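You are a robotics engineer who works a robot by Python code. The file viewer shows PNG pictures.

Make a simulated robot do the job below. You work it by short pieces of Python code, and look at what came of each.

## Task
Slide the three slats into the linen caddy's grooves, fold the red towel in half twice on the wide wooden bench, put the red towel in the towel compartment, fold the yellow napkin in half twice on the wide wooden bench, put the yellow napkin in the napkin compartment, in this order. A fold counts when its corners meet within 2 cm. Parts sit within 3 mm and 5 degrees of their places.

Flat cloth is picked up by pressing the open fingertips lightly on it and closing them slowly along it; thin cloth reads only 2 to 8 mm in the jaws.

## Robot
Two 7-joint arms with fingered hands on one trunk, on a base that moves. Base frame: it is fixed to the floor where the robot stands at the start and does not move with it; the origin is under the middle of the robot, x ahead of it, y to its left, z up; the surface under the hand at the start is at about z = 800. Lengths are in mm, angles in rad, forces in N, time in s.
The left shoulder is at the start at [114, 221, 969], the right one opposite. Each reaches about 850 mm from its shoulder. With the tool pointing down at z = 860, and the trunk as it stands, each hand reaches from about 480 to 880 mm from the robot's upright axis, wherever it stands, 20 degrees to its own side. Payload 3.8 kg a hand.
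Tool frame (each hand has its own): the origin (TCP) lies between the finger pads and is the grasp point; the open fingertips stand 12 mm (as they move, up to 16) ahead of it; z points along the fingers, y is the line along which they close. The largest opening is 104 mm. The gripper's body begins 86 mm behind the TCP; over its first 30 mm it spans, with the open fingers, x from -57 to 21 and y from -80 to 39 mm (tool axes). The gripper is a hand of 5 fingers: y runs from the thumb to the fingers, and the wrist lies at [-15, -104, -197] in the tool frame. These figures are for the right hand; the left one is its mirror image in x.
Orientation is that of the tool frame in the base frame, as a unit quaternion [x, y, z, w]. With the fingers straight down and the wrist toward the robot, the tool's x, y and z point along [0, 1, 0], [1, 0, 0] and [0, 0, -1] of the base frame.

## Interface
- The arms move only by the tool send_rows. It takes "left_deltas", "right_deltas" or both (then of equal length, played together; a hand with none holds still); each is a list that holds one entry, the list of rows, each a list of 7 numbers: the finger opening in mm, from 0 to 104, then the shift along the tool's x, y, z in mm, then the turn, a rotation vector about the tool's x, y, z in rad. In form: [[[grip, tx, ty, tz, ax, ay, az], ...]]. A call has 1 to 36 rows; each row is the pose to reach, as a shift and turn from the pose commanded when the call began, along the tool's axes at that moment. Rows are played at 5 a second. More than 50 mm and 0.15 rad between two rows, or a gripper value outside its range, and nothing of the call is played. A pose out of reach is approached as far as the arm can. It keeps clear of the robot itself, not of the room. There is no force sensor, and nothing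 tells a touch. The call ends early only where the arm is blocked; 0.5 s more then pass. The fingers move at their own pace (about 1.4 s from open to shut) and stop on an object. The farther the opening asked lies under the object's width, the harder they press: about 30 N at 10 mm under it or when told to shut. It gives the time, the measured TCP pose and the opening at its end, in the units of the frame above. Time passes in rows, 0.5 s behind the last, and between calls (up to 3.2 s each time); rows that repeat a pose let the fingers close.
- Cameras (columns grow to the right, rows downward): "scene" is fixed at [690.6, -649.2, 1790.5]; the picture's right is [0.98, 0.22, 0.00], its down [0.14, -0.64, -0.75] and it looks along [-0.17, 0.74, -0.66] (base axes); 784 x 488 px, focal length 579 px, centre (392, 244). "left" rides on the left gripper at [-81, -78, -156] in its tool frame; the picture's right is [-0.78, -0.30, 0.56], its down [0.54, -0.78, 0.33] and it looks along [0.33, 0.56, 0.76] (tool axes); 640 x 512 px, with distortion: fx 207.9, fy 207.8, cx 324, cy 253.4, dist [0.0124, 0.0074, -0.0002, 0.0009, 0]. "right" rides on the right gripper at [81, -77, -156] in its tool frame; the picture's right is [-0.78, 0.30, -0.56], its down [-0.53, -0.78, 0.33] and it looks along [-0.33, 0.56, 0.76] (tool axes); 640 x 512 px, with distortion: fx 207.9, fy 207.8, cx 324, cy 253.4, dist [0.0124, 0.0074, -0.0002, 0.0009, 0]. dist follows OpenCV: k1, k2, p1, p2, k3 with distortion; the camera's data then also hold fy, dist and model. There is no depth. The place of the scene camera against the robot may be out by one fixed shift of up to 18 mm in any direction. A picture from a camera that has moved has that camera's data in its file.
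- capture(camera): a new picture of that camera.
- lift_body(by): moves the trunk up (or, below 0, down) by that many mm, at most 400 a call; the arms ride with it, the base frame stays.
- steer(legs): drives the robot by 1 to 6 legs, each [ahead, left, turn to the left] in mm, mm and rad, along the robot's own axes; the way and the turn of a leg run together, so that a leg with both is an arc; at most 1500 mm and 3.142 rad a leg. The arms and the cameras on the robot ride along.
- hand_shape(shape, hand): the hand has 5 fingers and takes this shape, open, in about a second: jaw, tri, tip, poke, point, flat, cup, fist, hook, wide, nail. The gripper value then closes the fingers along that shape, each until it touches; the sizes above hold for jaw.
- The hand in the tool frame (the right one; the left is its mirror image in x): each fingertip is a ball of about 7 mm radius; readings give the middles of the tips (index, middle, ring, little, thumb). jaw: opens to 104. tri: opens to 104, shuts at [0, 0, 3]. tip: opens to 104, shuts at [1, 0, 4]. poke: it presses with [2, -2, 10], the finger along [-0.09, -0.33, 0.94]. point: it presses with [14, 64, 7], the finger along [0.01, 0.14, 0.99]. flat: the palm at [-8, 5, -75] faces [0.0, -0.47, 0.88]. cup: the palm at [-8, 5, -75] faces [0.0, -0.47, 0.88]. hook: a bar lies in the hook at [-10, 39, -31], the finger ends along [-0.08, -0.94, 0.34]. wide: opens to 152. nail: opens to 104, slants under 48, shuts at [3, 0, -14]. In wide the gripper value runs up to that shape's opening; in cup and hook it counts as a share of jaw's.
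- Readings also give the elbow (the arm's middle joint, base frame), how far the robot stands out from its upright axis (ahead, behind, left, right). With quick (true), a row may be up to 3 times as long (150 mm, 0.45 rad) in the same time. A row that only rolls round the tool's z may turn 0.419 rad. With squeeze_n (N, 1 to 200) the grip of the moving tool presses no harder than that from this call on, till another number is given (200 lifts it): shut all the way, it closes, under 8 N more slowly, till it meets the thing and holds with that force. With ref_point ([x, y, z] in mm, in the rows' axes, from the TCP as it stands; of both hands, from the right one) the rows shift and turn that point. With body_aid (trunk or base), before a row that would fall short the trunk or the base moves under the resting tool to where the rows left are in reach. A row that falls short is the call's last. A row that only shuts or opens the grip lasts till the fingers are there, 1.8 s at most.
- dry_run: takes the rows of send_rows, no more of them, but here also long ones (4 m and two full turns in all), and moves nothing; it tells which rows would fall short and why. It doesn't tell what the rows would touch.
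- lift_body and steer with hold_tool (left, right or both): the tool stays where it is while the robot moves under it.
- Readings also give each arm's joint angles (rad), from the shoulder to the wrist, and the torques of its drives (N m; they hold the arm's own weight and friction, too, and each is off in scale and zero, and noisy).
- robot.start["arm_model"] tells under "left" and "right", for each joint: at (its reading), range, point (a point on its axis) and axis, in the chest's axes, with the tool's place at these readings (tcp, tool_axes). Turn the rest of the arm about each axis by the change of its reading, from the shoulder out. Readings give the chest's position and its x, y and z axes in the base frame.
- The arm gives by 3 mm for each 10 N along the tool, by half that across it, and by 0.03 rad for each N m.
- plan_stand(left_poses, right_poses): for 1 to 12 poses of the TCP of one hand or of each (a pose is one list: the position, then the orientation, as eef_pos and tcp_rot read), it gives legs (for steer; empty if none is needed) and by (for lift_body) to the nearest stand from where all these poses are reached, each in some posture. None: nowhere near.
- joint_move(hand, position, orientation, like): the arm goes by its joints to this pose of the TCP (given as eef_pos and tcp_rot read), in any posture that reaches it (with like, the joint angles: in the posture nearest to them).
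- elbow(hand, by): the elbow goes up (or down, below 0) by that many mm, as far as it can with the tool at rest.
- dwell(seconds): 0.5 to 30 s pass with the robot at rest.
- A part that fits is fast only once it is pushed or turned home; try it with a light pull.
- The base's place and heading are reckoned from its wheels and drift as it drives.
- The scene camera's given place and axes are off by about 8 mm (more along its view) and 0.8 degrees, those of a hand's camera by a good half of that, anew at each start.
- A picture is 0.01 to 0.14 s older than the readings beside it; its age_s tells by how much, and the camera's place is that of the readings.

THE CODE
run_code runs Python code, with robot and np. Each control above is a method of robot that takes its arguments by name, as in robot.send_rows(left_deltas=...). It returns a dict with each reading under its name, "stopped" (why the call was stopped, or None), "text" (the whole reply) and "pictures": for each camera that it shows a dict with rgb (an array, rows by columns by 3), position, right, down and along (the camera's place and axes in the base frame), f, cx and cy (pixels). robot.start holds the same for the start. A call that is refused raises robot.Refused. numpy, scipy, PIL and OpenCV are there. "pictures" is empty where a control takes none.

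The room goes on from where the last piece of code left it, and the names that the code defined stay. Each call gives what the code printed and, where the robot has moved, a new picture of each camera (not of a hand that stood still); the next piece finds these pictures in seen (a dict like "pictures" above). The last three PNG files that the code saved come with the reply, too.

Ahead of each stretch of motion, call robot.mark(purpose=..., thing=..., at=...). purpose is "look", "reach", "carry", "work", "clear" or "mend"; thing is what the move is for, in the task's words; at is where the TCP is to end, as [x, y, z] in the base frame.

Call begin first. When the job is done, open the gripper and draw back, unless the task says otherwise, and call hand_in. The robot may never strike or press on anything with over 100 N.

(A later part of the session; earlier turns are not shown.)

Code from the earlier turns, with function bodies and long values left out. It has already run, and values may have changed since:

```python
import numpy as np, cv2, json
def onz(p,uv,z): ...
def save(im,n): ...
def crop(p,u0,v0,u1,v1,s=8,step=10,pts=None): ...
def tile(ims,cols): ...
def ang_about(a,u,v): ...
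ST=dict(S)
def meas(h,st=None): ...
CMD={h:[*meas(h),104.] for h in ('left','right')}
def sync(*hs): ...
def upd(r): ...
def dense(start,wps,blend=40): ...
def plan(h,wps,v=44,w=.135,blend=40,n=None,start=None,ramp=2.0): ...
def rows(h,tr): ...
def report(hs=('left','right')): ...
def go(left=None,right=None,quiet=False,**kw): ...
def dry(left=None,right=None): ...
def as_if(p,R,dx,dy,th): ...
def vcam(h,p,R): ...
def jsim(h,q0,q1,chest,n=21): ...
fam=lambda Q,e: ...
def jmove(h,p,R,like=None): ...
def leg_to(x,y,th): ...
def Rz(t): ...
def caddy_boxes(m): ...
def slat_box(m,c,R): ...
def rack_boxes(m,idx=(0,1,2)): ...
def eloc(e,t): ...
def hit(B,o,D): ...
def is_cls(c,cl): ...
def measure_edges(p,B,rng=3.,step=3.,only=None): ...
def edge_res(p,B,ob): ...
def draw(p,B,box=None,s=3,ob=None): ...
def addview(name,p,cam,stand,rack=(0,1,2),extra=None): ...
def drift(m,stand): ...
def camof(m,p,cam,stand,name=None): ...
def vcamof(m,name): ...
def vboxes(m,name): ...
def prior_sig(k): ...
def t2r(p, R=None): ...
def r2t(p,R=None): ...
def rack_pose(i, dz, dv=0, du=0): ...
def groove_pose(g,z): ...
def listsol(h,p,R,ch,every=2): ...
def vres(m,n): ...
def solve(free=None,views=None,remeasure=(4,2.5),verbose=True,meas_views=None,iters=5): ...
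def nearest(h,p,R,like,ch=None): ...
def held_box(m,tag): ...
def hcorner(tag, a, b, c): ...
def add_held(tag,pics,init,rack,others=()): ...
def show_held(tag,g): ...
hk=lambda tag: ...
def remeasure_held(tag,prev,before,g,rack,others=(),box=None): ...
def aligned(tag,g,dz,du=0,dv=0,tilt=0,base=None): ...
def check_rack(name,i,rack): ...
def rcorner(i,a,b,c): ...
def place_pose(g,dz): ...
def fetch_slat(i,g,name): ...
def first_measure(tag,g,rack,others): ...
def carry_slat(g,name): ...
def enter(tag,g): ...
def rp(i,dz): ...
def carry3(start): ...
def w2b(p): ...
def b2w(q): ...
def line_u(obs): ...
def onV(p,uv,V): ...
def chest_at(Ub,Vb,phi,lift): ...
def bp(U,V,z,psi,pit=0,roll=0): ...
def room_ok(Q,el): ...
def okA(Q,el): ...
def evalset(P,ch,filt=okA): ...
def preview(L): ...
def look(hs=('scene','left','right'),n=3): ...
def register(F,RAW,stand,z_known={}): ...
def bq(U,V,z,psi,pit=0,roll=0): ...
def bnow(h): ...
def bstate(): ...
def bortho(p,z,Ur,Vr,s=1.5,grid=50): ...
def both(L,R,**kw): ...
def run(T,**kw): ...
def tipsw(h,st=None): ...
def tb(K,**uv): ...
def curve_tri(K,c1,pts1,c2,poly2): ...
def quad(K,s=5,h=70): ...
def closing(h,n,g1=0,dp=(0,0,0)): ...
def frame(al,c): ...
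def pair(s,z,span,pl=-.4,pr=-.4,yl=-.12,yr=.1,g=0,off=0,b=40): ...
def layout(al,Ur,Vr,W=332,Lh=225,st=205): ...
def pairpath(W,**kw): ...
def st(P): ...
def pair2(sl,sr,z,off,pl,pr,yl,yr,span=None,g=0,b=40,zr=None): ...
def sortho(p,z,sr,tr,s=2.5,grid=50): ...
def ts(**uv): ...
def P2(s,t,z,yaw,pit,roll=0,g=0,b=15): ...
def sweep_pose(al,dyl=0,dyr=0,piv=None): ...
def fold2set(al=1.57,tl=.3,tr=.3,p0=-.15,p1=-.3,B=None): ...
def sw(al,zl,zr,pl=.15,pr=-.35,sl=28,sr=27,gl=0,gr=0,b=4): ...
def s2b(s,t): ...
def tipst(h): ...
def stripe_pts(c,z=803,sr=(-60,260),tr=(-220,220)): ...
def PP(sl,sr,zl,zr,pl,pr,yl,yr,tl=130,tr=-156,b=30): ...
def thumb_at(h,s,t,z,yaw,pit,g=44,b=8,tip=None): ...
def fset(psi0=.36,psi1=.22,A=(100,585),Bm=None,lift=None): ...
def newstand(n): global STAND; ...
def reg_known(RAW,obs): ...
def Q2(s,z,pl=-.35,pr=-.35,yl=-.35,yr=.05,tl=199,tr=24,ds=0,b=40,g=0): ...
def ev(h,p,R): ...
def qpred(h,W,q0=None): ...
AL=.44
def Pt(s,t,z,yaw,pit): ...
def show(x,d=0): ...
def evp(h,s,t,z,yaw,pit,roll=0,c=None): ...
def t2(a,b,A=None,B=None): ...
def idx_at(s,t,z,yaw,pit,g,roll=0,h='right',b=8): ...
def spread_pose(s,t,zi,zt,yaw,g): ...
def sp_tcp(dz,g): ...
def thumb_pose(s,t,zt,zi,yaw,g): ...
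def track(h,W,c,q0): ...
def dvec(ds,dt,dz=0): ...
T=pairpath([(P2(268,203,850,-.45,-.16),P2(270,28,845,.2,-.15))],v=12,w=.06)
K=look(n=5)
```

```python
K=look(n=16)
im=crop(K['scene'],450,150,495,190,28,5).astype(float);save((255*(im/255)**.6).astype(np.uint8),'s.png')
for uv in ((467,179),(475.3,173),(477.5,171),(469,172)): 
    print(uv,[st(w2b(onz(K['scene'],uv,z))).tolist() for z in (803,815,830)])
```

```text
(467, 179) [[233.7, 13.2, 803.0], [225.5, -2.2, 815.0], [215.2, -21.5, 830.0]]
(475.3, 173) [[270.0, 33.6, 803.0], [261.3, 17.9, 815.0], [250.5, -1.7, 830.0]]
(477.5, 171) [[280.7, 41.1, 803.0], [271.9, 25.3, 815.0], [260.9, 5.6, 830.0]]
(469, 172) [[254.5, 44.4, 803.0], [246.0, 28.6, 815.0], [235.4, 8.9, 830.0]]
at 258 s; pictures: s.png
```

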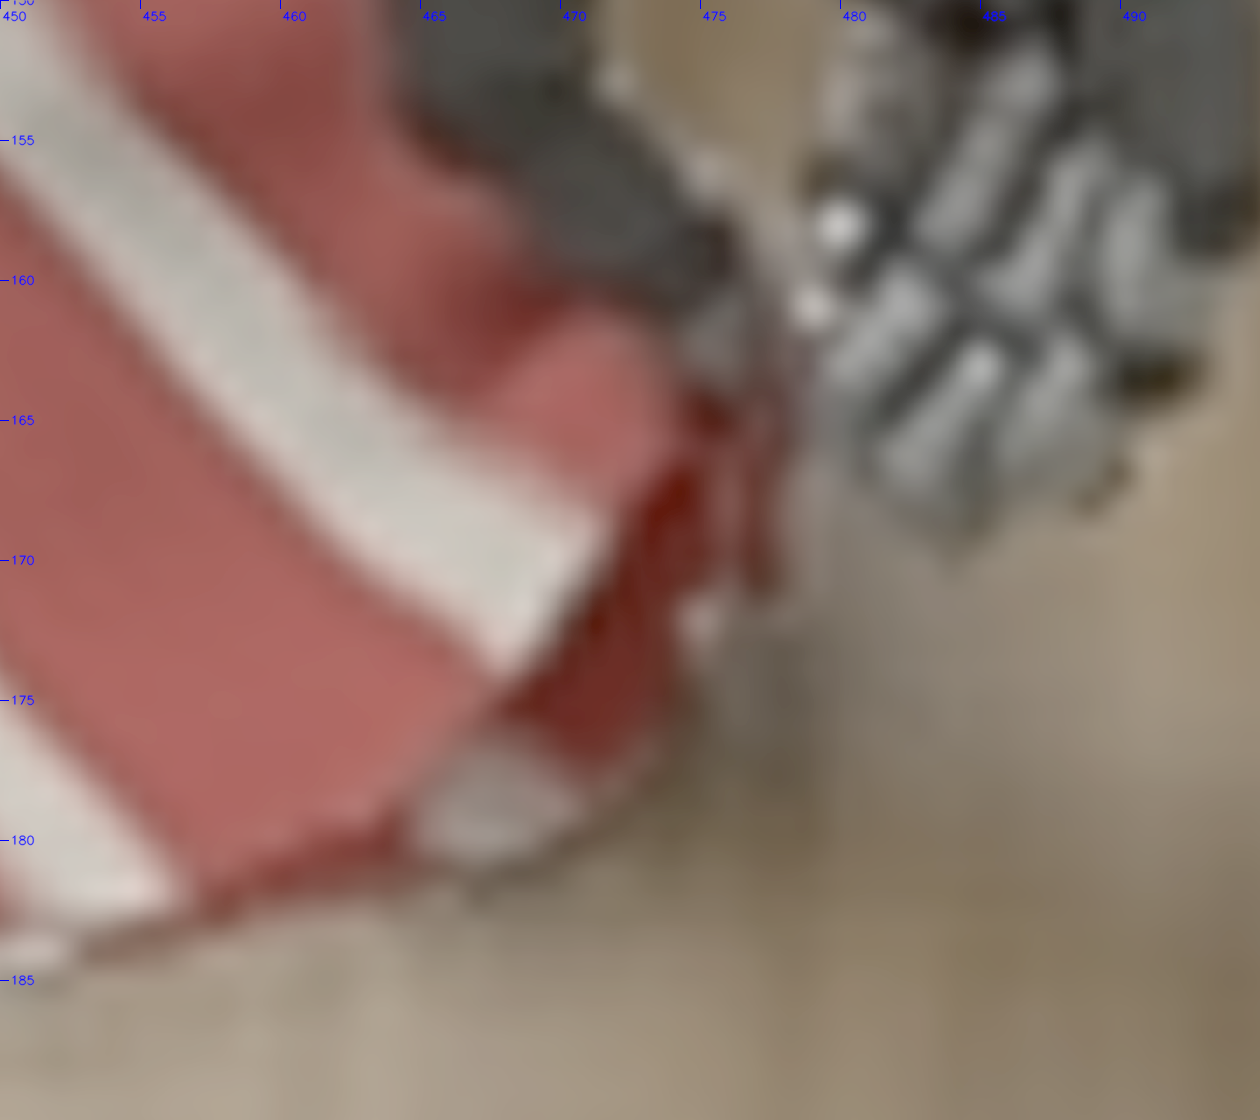

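```python
robot.mark(purpose='mend',thing='red towel',at=[float(x) for x in P2(280,28,850,.2,-.1)[0]])
R_=plan('right',[P2(283,28,840,.2,-.13,g=0,b=6),P2(270,28,811,.18,-.02,g=0)],v=9,w=.05,ramp=1.2)
L=plan('left',[P2(276,202,830,-.45,-.12)],n=len(R_))
R_+=plan('right',[P2(284,28,809,.18,-.005,g=42)],n=7,ramp=.01,start=R_[-1])
R_+=plan('right',[P2(283,28,830,.2,-.05,g=46,b=8),P2(270,26,858,.28,-.15,g=50)],v=16,ramp=1.2,start=R_[-1])
print(len(R_),[int(np.linalg.norm((L[min(i,len(L)-1)][0]+L[min(i,len(L)-1)][1]@[-81,-77,-156])-p-R@[81,-77,-156])) for i,(p,R,_) in enumerate(R_)])
run(dict(left=L,right=R_))
K=look(n=5)
save(tile([sortho(K[c],804,(120,370),(-40,260),3,grid=20) for c in ('left','right')],2),'o.png')
save(crop(K['scene'],360,120,510,205,9,10),'s.png')
```

```text
19 [87, 88, 87, 85, 82, 81, 80, 81, 81, 82, 83, 84, 85, 86, 85, 85, 87, 94, 97]
left pos [545.3 942.2 828.1] err [ 1.7  0.  -1.9] rot err [-0.001, -0.0, -0.005] grip 0.3 q [1.88, 0.75, -1.646, 1.215, 1.559, -0.75, 0.066] elbow [88.8, 901.9, 1030.0]
right pos [630.8 788.1 856.4] err [ 1.9 -0.  -1.6] rot err [-0.005, -0.004, 0.005] grip 48.8 q [1.731, 0.171, -1.311, 1.049, 0.908, -1.031, 0.613] elbow [449.7, 366.7, 998.6]
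chest [45.1, 421.6, 1039.4] bow 0.292 base [-1.3, 396.4, 0.5] t 262.8
at 263 s; pictures: scene, right, left, o.png, s.png
```

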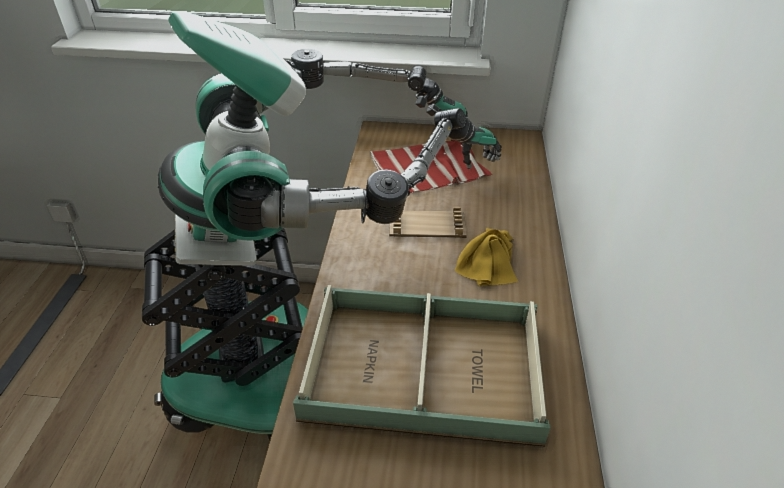

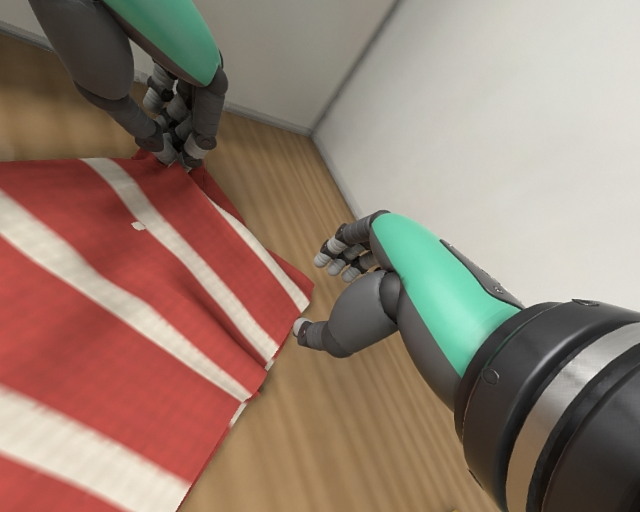

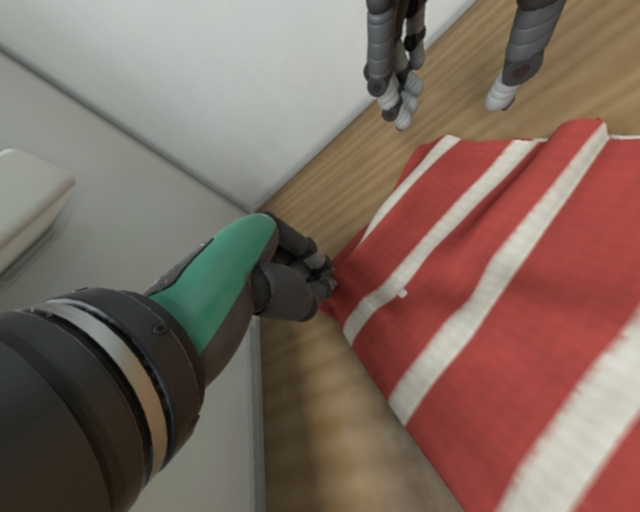

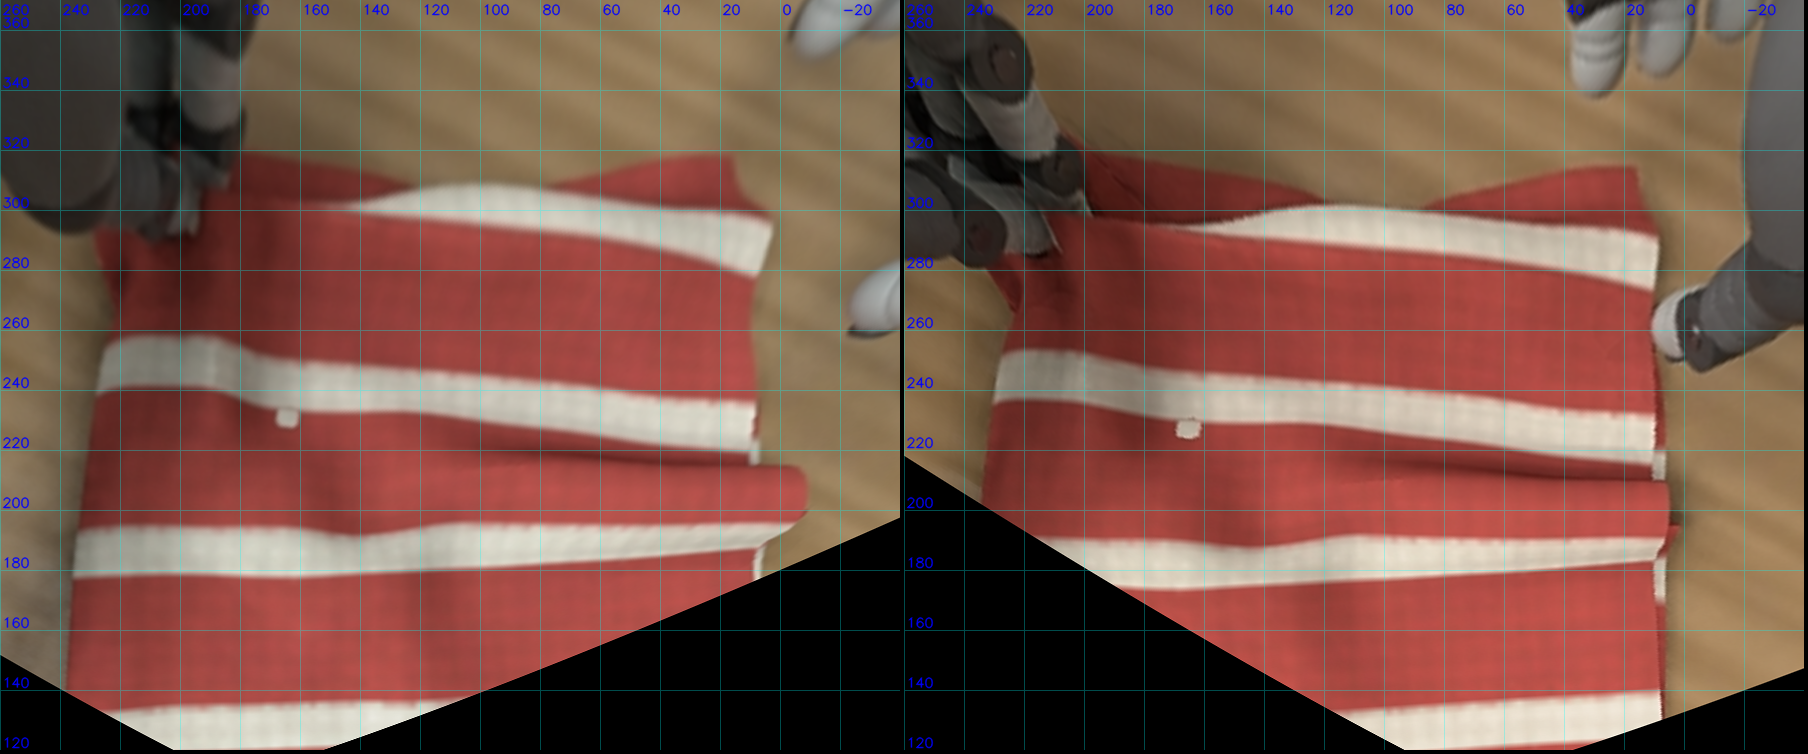

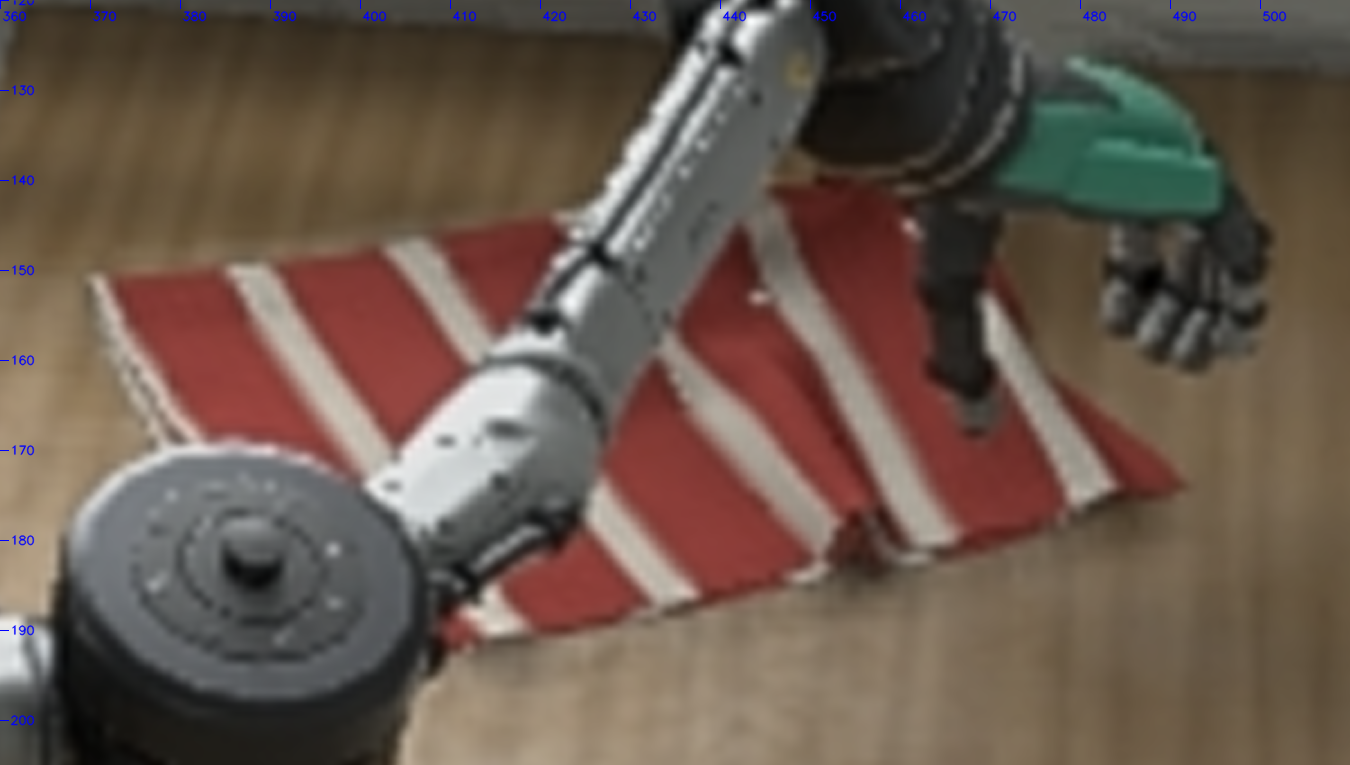

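```python
G=P2(32,38,842,.35,-.02,g=36)
robot.mark(purpose='mend',thing='red towel',at=[float(x) for x in P2(32,38,812,.35,0)[0]])
R_=plan('right',[P2(170,22,872,.4,-.1,g=44,b=60),P2(50,34,862,.36,-.04,g=36,b=20),G],v=36,w=.1)
for x in qpred('right',R_)[::2]:print(x)
pl,Rl=CMD['left'][:2];cl=pl+Rl@[-81,-77,-156]
print([ (int(np.linalg.norm(cl-p-R@[81,-77,-156])),int(np.linalg.norm(cl-p-R@[0,20,-110]))) for p,R,_ in R_],len(R_))
```

```text
(array([ 1.71,  0.19, -1.27,  1.1 ,  0.88, -1.07,  0.62]), array([160., 313., 992.]))
(array([ 1.72,  0.35, -1.31,  1.43,  0.93, -1.16,  0.71]), array([171., 268., 995.]))
(array([ 1.75,  0.46, -1.36,  1.72,  0.96, -1.24,  0.86]), array([ 175.,  235., 1004.]))
(array([ 1.81,  0.51, -1.44,  1.95,  0.97, -1.34,  1.08]), array([ 176.,  221., 1017.]))
(array([ 1.82,  0.51, -1.51,  2.02,  0.95, -1.35,  1.18]), array([ 176.,  222., 1020.]))
[(99, 180), (111, 167), (132, 153), (155, 144), (177, 141), (200, 144), (226, 155), (238, 163), (242, 166)] 9
at 263 s; pictures: none, as the robot has not moved
```

```python
run(dict(right=R_))
K=look(n=5)
print(ST['right_fingertips'],st(w2b(tipsw('right'))).tolist())
save(sortho(K['right'],803,(-40,250),(-40,260),3.6,grid=20),'o.png')
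save(crop(K['scene'],360,120,510,205,9,10),'s.png')
```

```text
right pos [419.4 672.7 841.6] err [ 0.8 -3.4 -0.4] rot err [0.001, 0.0, 0.004] grip 36.4 q [1.658, 0.504, -1.351, 2.04, 0.869, -1.45, 1.1] elbow [477.1, 275.0, 975.0]
chest [45.2, 421.7, 1038.9] bow 0.293 base [-1.3, 396.4, 0.5] t 265.0
[[5.8, 24.5, 3.3], [-11.0, 24.7, 3.8], [-26.8, 26.2, -0.1], [-43.0, 27.5, -12.4], [-0.4, -24.3, 3.0]] [[52.0, 48.7, 838.8], [58.0, 33.0, 838.3], [64.8, 18.6, 842.2], [71.4, 3.8, 854.5], [8.4, 25.9, 838.1]]
at 265 s; pictures: scene, right, o.png, s.png
```

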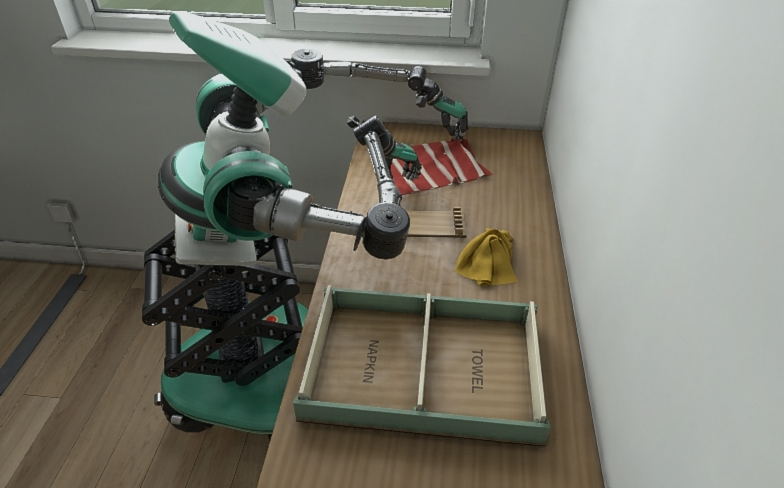

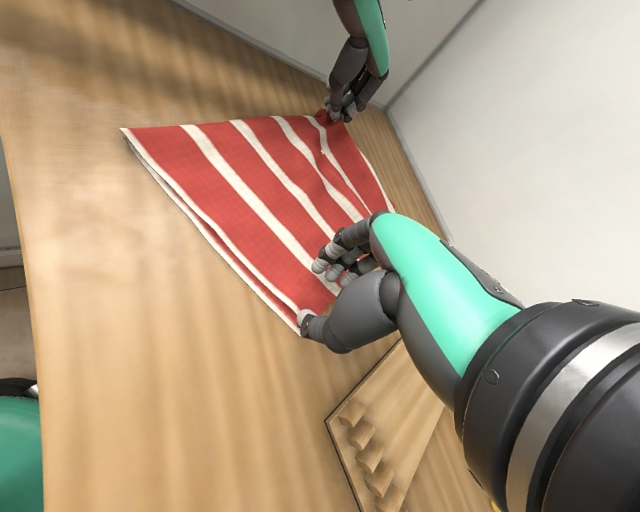

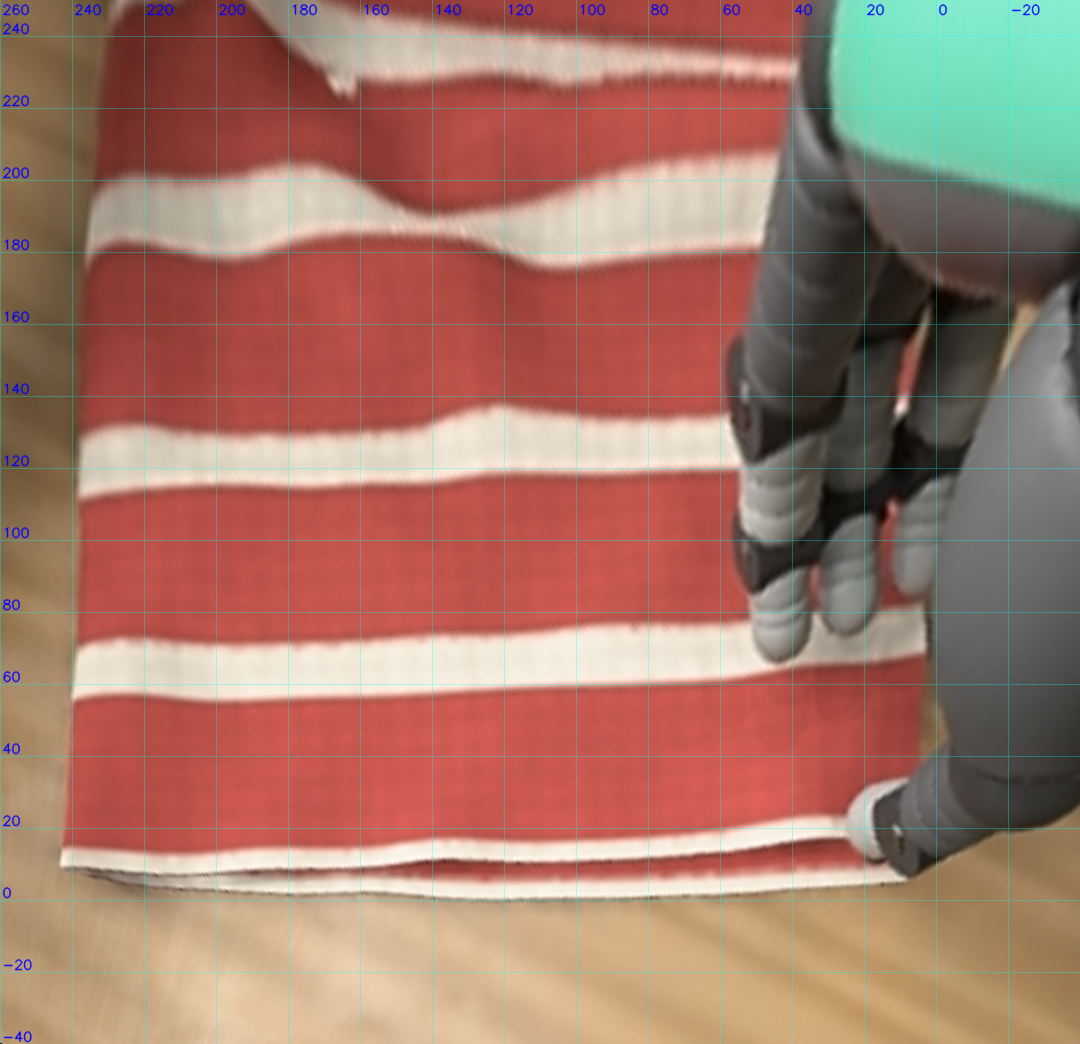

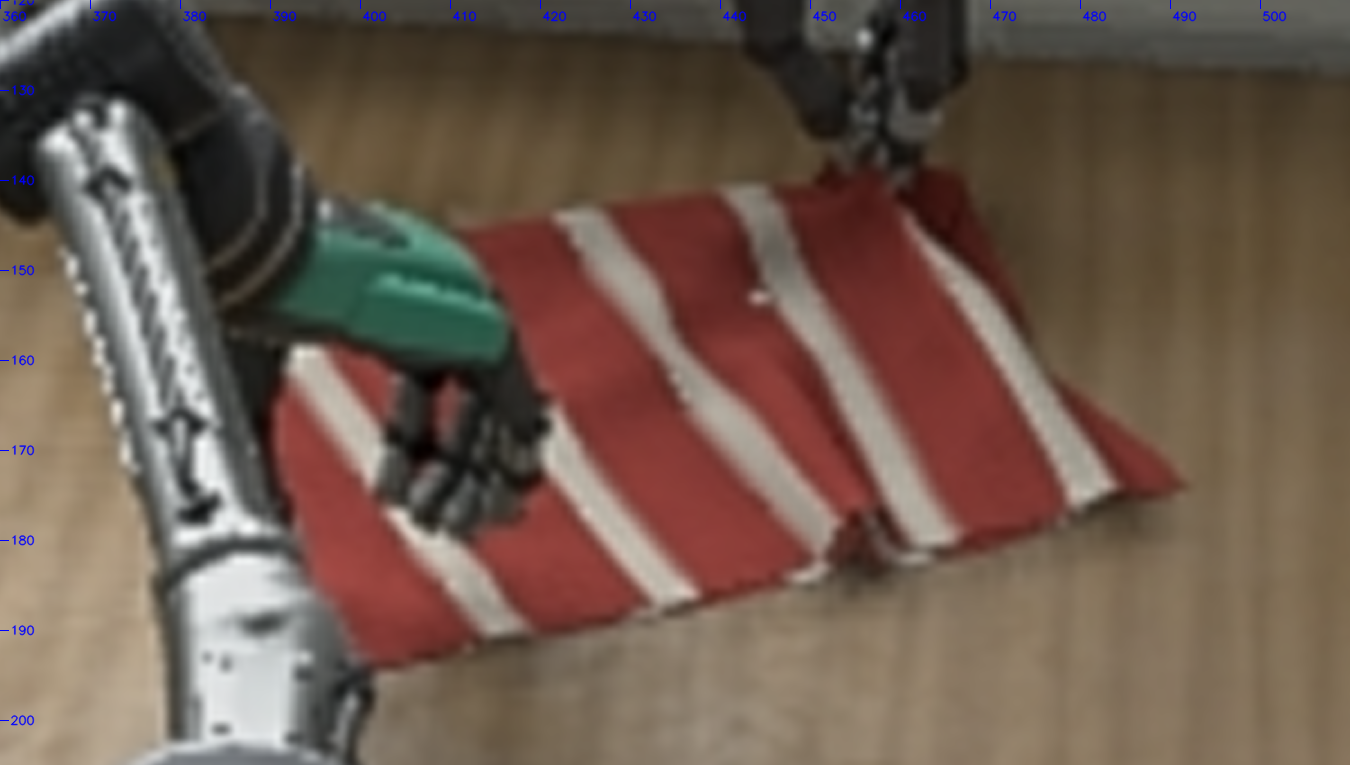

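```python
TT=(-.4,-24.3,3)
tp=lambda s,t,z:thumb_at('right',s,t,z,.35,-.2,g=36,b=5,tip=TT)
R_=plan('right',[tp(34,27,822),tp(34,27,809.5)],v=10,w=.06,ramp=1.2)
R_+=[R_[-1]]
go(right=R_);print(st(w2b(tipsw('right'))).tolist())
go(right=plan('right',[tp(22,27,809.5)],n=4,ramp=1));print(st(w2b(tipsw('right'))).tolist())
K=look(('right','scene'),n=4)
save(sortho(K['right'],803,(-40,250),(-40,260),3.6,grid=20),'o.png')
save(crop(K['scene'],360,120,510,205,9,10),'s.png')
```

```text
right pos [442.3 686.  818.5] err [2.  0.1 1.2] rot err [-0.001, -0.002, 0.005] grip 36.4 q [1.58, 0.559, -1.414, 2.075, 0.6, -1.307, 1.155] elbow [470.1, 258.2, 959.3]
chest [44.8, 421.4, 1039.0] bow 0.292 base [-1.3, 396.4, 0.5] t 266.7
[[78.6, 48.4, 820.1], [84.7, 32.7, 819.7], [90.8, 18.1, 823.9], [95.3, 2.6, 836.2], [34.8, 25.3, 810.1]]
right pos [431.3 678.8 818.2] err [ 1.3 -1.   0.9] rot err [0.001, -0.002, 0.004] grip 35.3 q [1.571, 0.569, -1.414, 2.119, 0.586, -1.332, 1.175] elbow [468.7, 251.1, 957.2]
chest [45.0, 421.6, 1038.9] bow 0.292 base [-1.3, 396.4, 0.5] t 267.9
[[65.4, 47.8, 819.9], [71.5, 32.2, 819.5], [77.7, 17.6, 823.6], [82.1, 2.0, 835.9], [22.4, 25.7, 810.8]]
at 268 s; pictures: scene, right, o.png, s.png
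```

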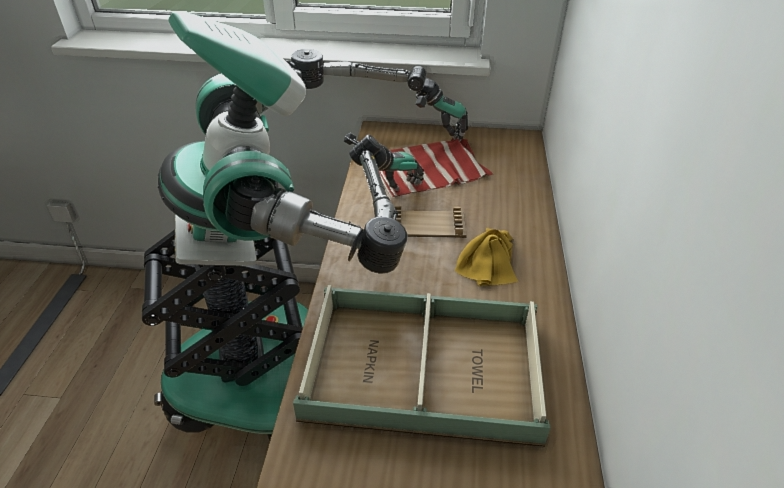

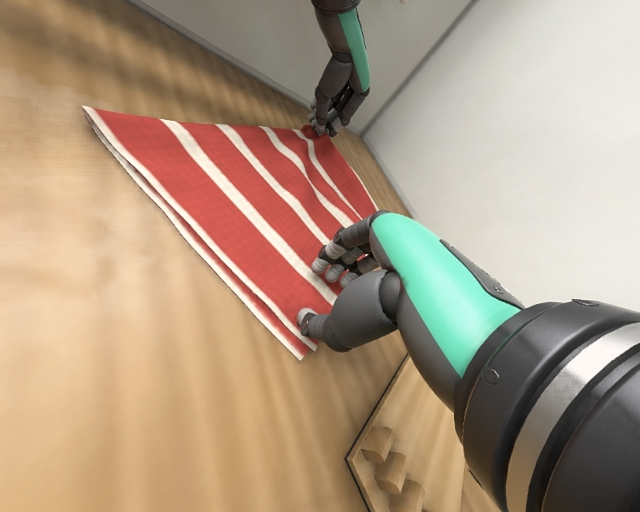

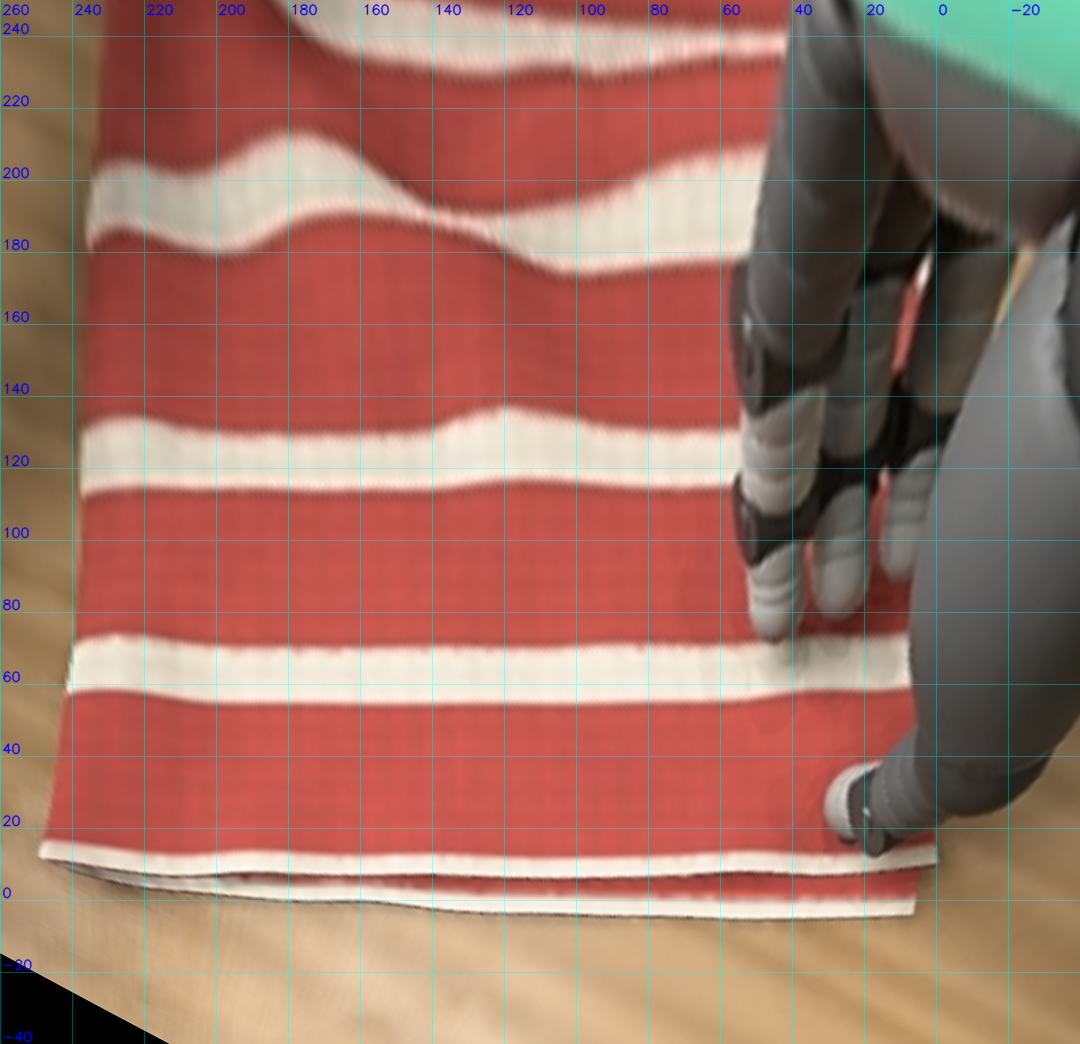

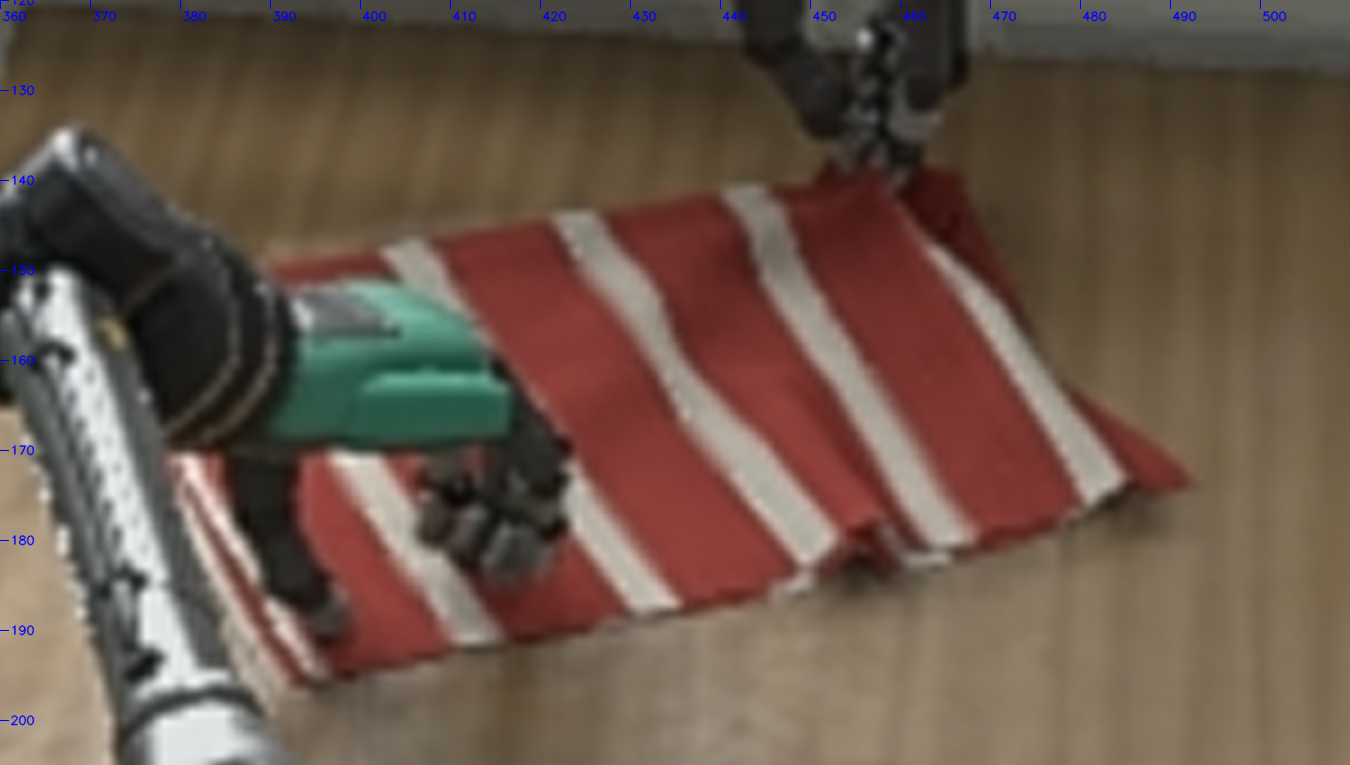

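```python
def jaw_thumb(s,t,zt,zi,yaw,g,h='right'):
    ti=np.array([-2.,g/2+7,3.9]);tt=np.array([0,-g/2-7.4,2.8])
    pit=((zt-zi)-(ti[2]-tt[2]))/(ti[1]-tt[1])
    p,R=bq(*s2b(s,t),zt,AL+yaw,pit);return (p-R@tt,R,g)
S1=(0,17)
R_=plan('right',[(*tp(22,27,826)[:3],6),(*jaw_thumb(*S1,826,829,1.25,50),6),(*jaw_thumb(*S1,819,822,1.3,50),6)],v=14,w=.13,ramp=1.5)
for x in qpred('right',R_)[::3]:print(x)
run(dict(right=R_))
K=look(('right',),n=4)
print(ST['right_fingertips'],st(w2b(tipsw('right'))).tolist(),st(w2b(K['right']['position'])))
save(sortho(K['right'],803,(-40,120),(-40,260),4,grid=20),'o.png')
```

```text
(array([ 1.53,  0.55, -1.37,  2.11,  0.58, -1.36,  1.15]), array([164., 204., 948.]))
(array([ 1.51,  0.6 , -1.28,  2.11,  0.76, -1.24,  0.85]), array([162., 190., 946.]))
(array([ 1.46,  0.61, -1.19,  2.04,  1.05, -1.13,  0.39]), array([159., 183., 938.]))
(array([ 1.44,  0.57, -1.15,  1.92,  1.34, -1.15, -0.07]), array([159., 195., 933.]))
right pos [396.  671.9 821.9] err [ 2.6 -0.7 -2. ] rot err [-0.001, 0.001, 0.004] grip 49.6 q [1.627, 0.627, -1.36, 1.913, 1.48, -0.991, -0.099] elbow [473.2, 238.8, 974.5]
chest [45.0, 421.6, 1039.4] bow 0.292 base [-1.3, 396.4, 0.5] t 270.5
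[[5.8, 32.0, 3.7], [-10.4, 32.4, 4.6], [-26.8, 33.0, -0.1], [-43.1, 33.3, -11.8], [0.0, -33.1, 2.9]] [[13.4, 78.6, 820.2], [29.1, 74.8, 819.3], [45.0, 70.8, 824.0], [60.6, 66.0, 835.7], [1.8, 14.4, 816.9]] [-86.9 -17.  970.6]
at 271 s; pictures: scene, right, o.png
```

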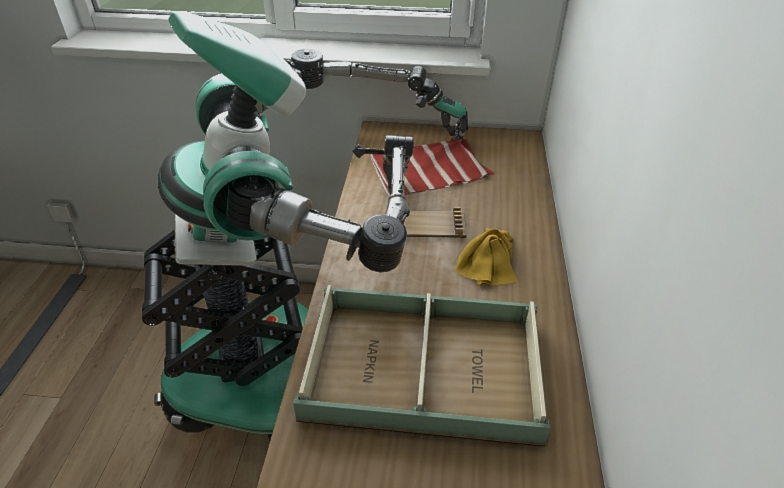

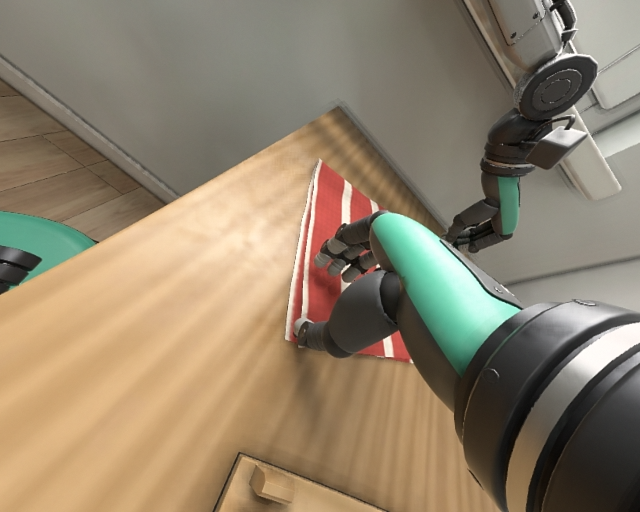

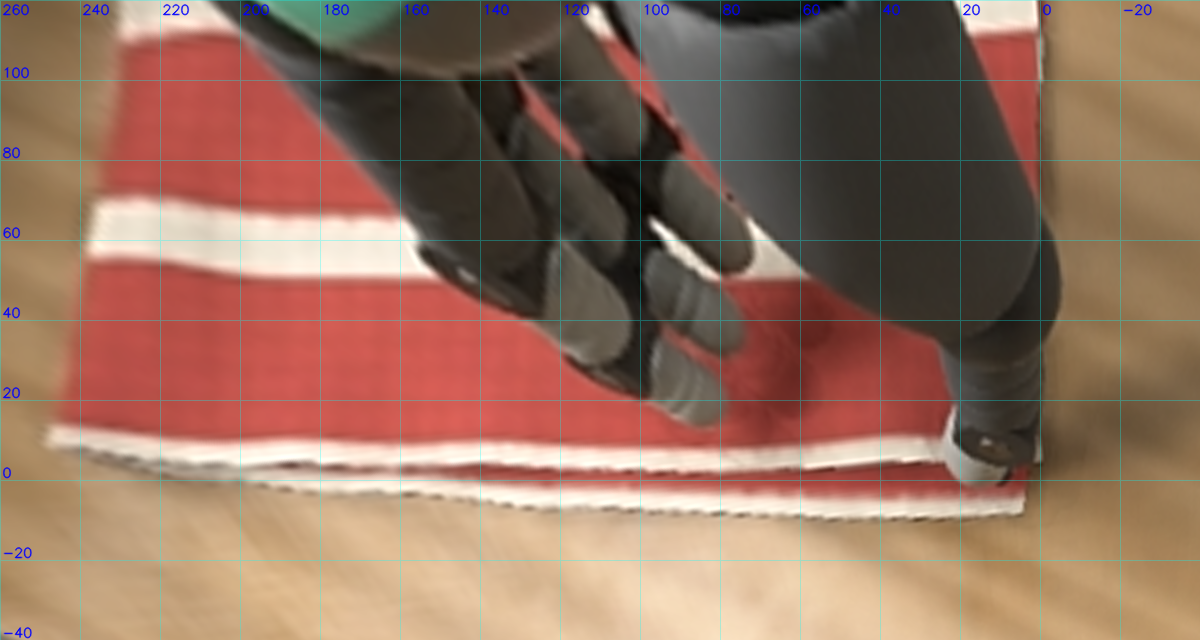

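```python
S1=(-4.5,18)
R_=plan('right',[(*jaw_thumb(*S1,815,817,1.22,50),3),(*jaw_thumb(*S1,807,807.5,1.22,50),3)],n=4,ramp=1.)
R_+=[R_[-1]]+[jaw_thumb(*S1,807,807.5,1.22+.14*(i+1)/3,g) for i,g in enumerate((53.6,57.2,60.8))]
R_+=[R_[-1],R_[-1]]+[jaw_thumb(*S1,815,816,1.36,60.8),jaw_thumb(*S1,828,830,1.34,65),jaw_thumb(0,16,850,853,1.25,69)]
go(right=R_)
K=look(('right',),n=4)
save(sortho(K['right'],803,(-40,120),(-40,260),4,grid=20),'o.png')
```

```text
right pos [393.5 680.4 854.4] err [ 0.1 -1.  -0.5] rot err [-0.003, 0.0, 0.005] grip 68.2 q [1.698, 0.588, -1.342, 1.901, 1.487, -1.049, -0.002] elbow [477.4, 249.2, 990.0]
chest [45.1, 421.7, 1038.9] bow 0.293 base [-1.3, 396.4, 0.5] t 273.6
at 274 s; pictures: scene, right, o.png
```

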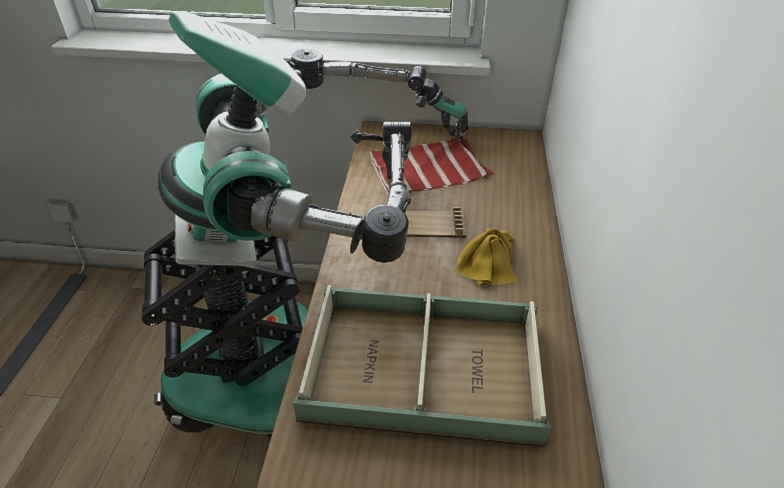

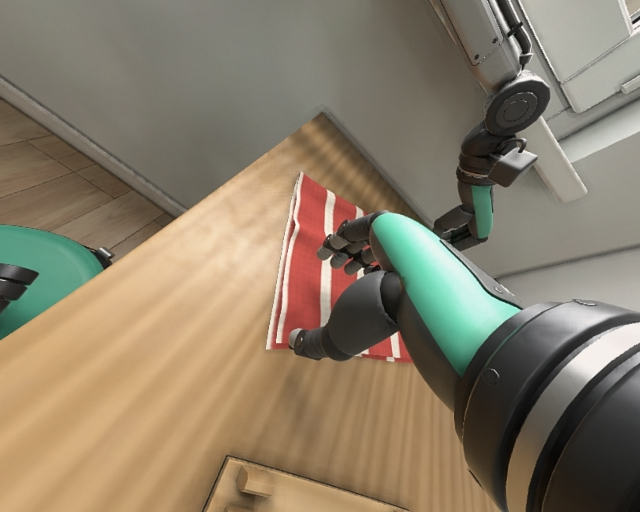

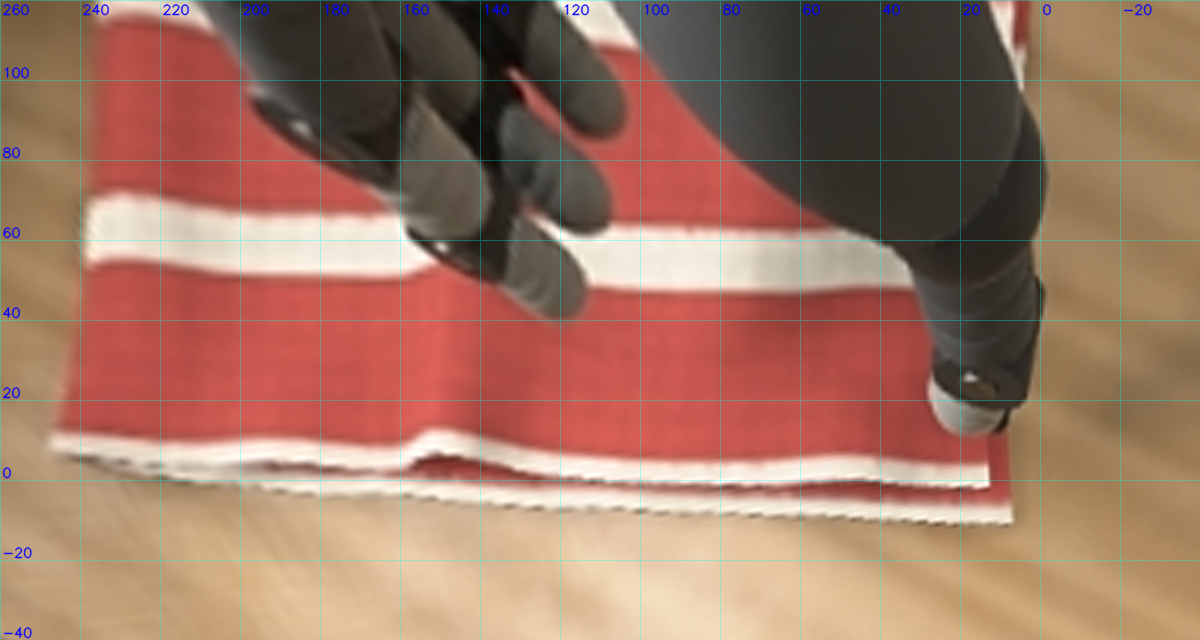

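```python
robot.mark(purpose='reach',thing='red towel',at=[float(x) for x in P2(284,30,808,.17,0)[0]])
R_=plan('right',[P2(130,25,880,.6,-.06,g=52,b=60),P2(255,26,862,.27,-.12,g=42,b=20),P2(280,30,836,.2,-.06,g=40)],v=36,w=.13)
pl,Rl=CMD['left'][:2];cl=pl+Rl@[-81,-77,-156]
print([ (int(np.linalg.norm(cl-p-R@[81,-77,-156])),int(np.linalg.norm(cl-p-R@[0,20,-110]))) for p,R,_ in R_],len(R_))
run(dict(right=R_))
K=look(n=5)
print(st(w2b(tipsw('right'))).tolist())
save(tile([sortho(K[c],804,(120,370),(-40,260),3,grid=20) for c in ('left','right')],2),'o.png')
save(crop(K['scene'],360,120,510,205,9,10),'s.png')
```

```text
[(296, 167), (283, 157), (266, 146), (247, 139), (227, 136), (203, 135), (172, 139), (143, 147), (117, 160), (95, 178), (84, 192), (82, 197)] 12
right pos [637.2 795.9 835. ] err [ 1.8 -0.8 -1. ] rot err [-0.005, 0.0, 0.007] grip 40.7 q [1.799, 0.037, -1.428, 0.798, 1.047, -1.023, 0.609] elbow [432.8, 402.3, 1012.8]
chest [45.5, 422.6, 1038.0] bow 0.293 base [-1.3, 396.4, 0.5] t 276.5
[[307.8, 39.9, 832.0], [309.7, 23.4, 832.5], [313.5, 7.6, 835.9], [318.5, -8.2, 849.3], [254.1, 21.9, 830.4]]
at 276 s; pictures: scene, right, o.png, s.png
```

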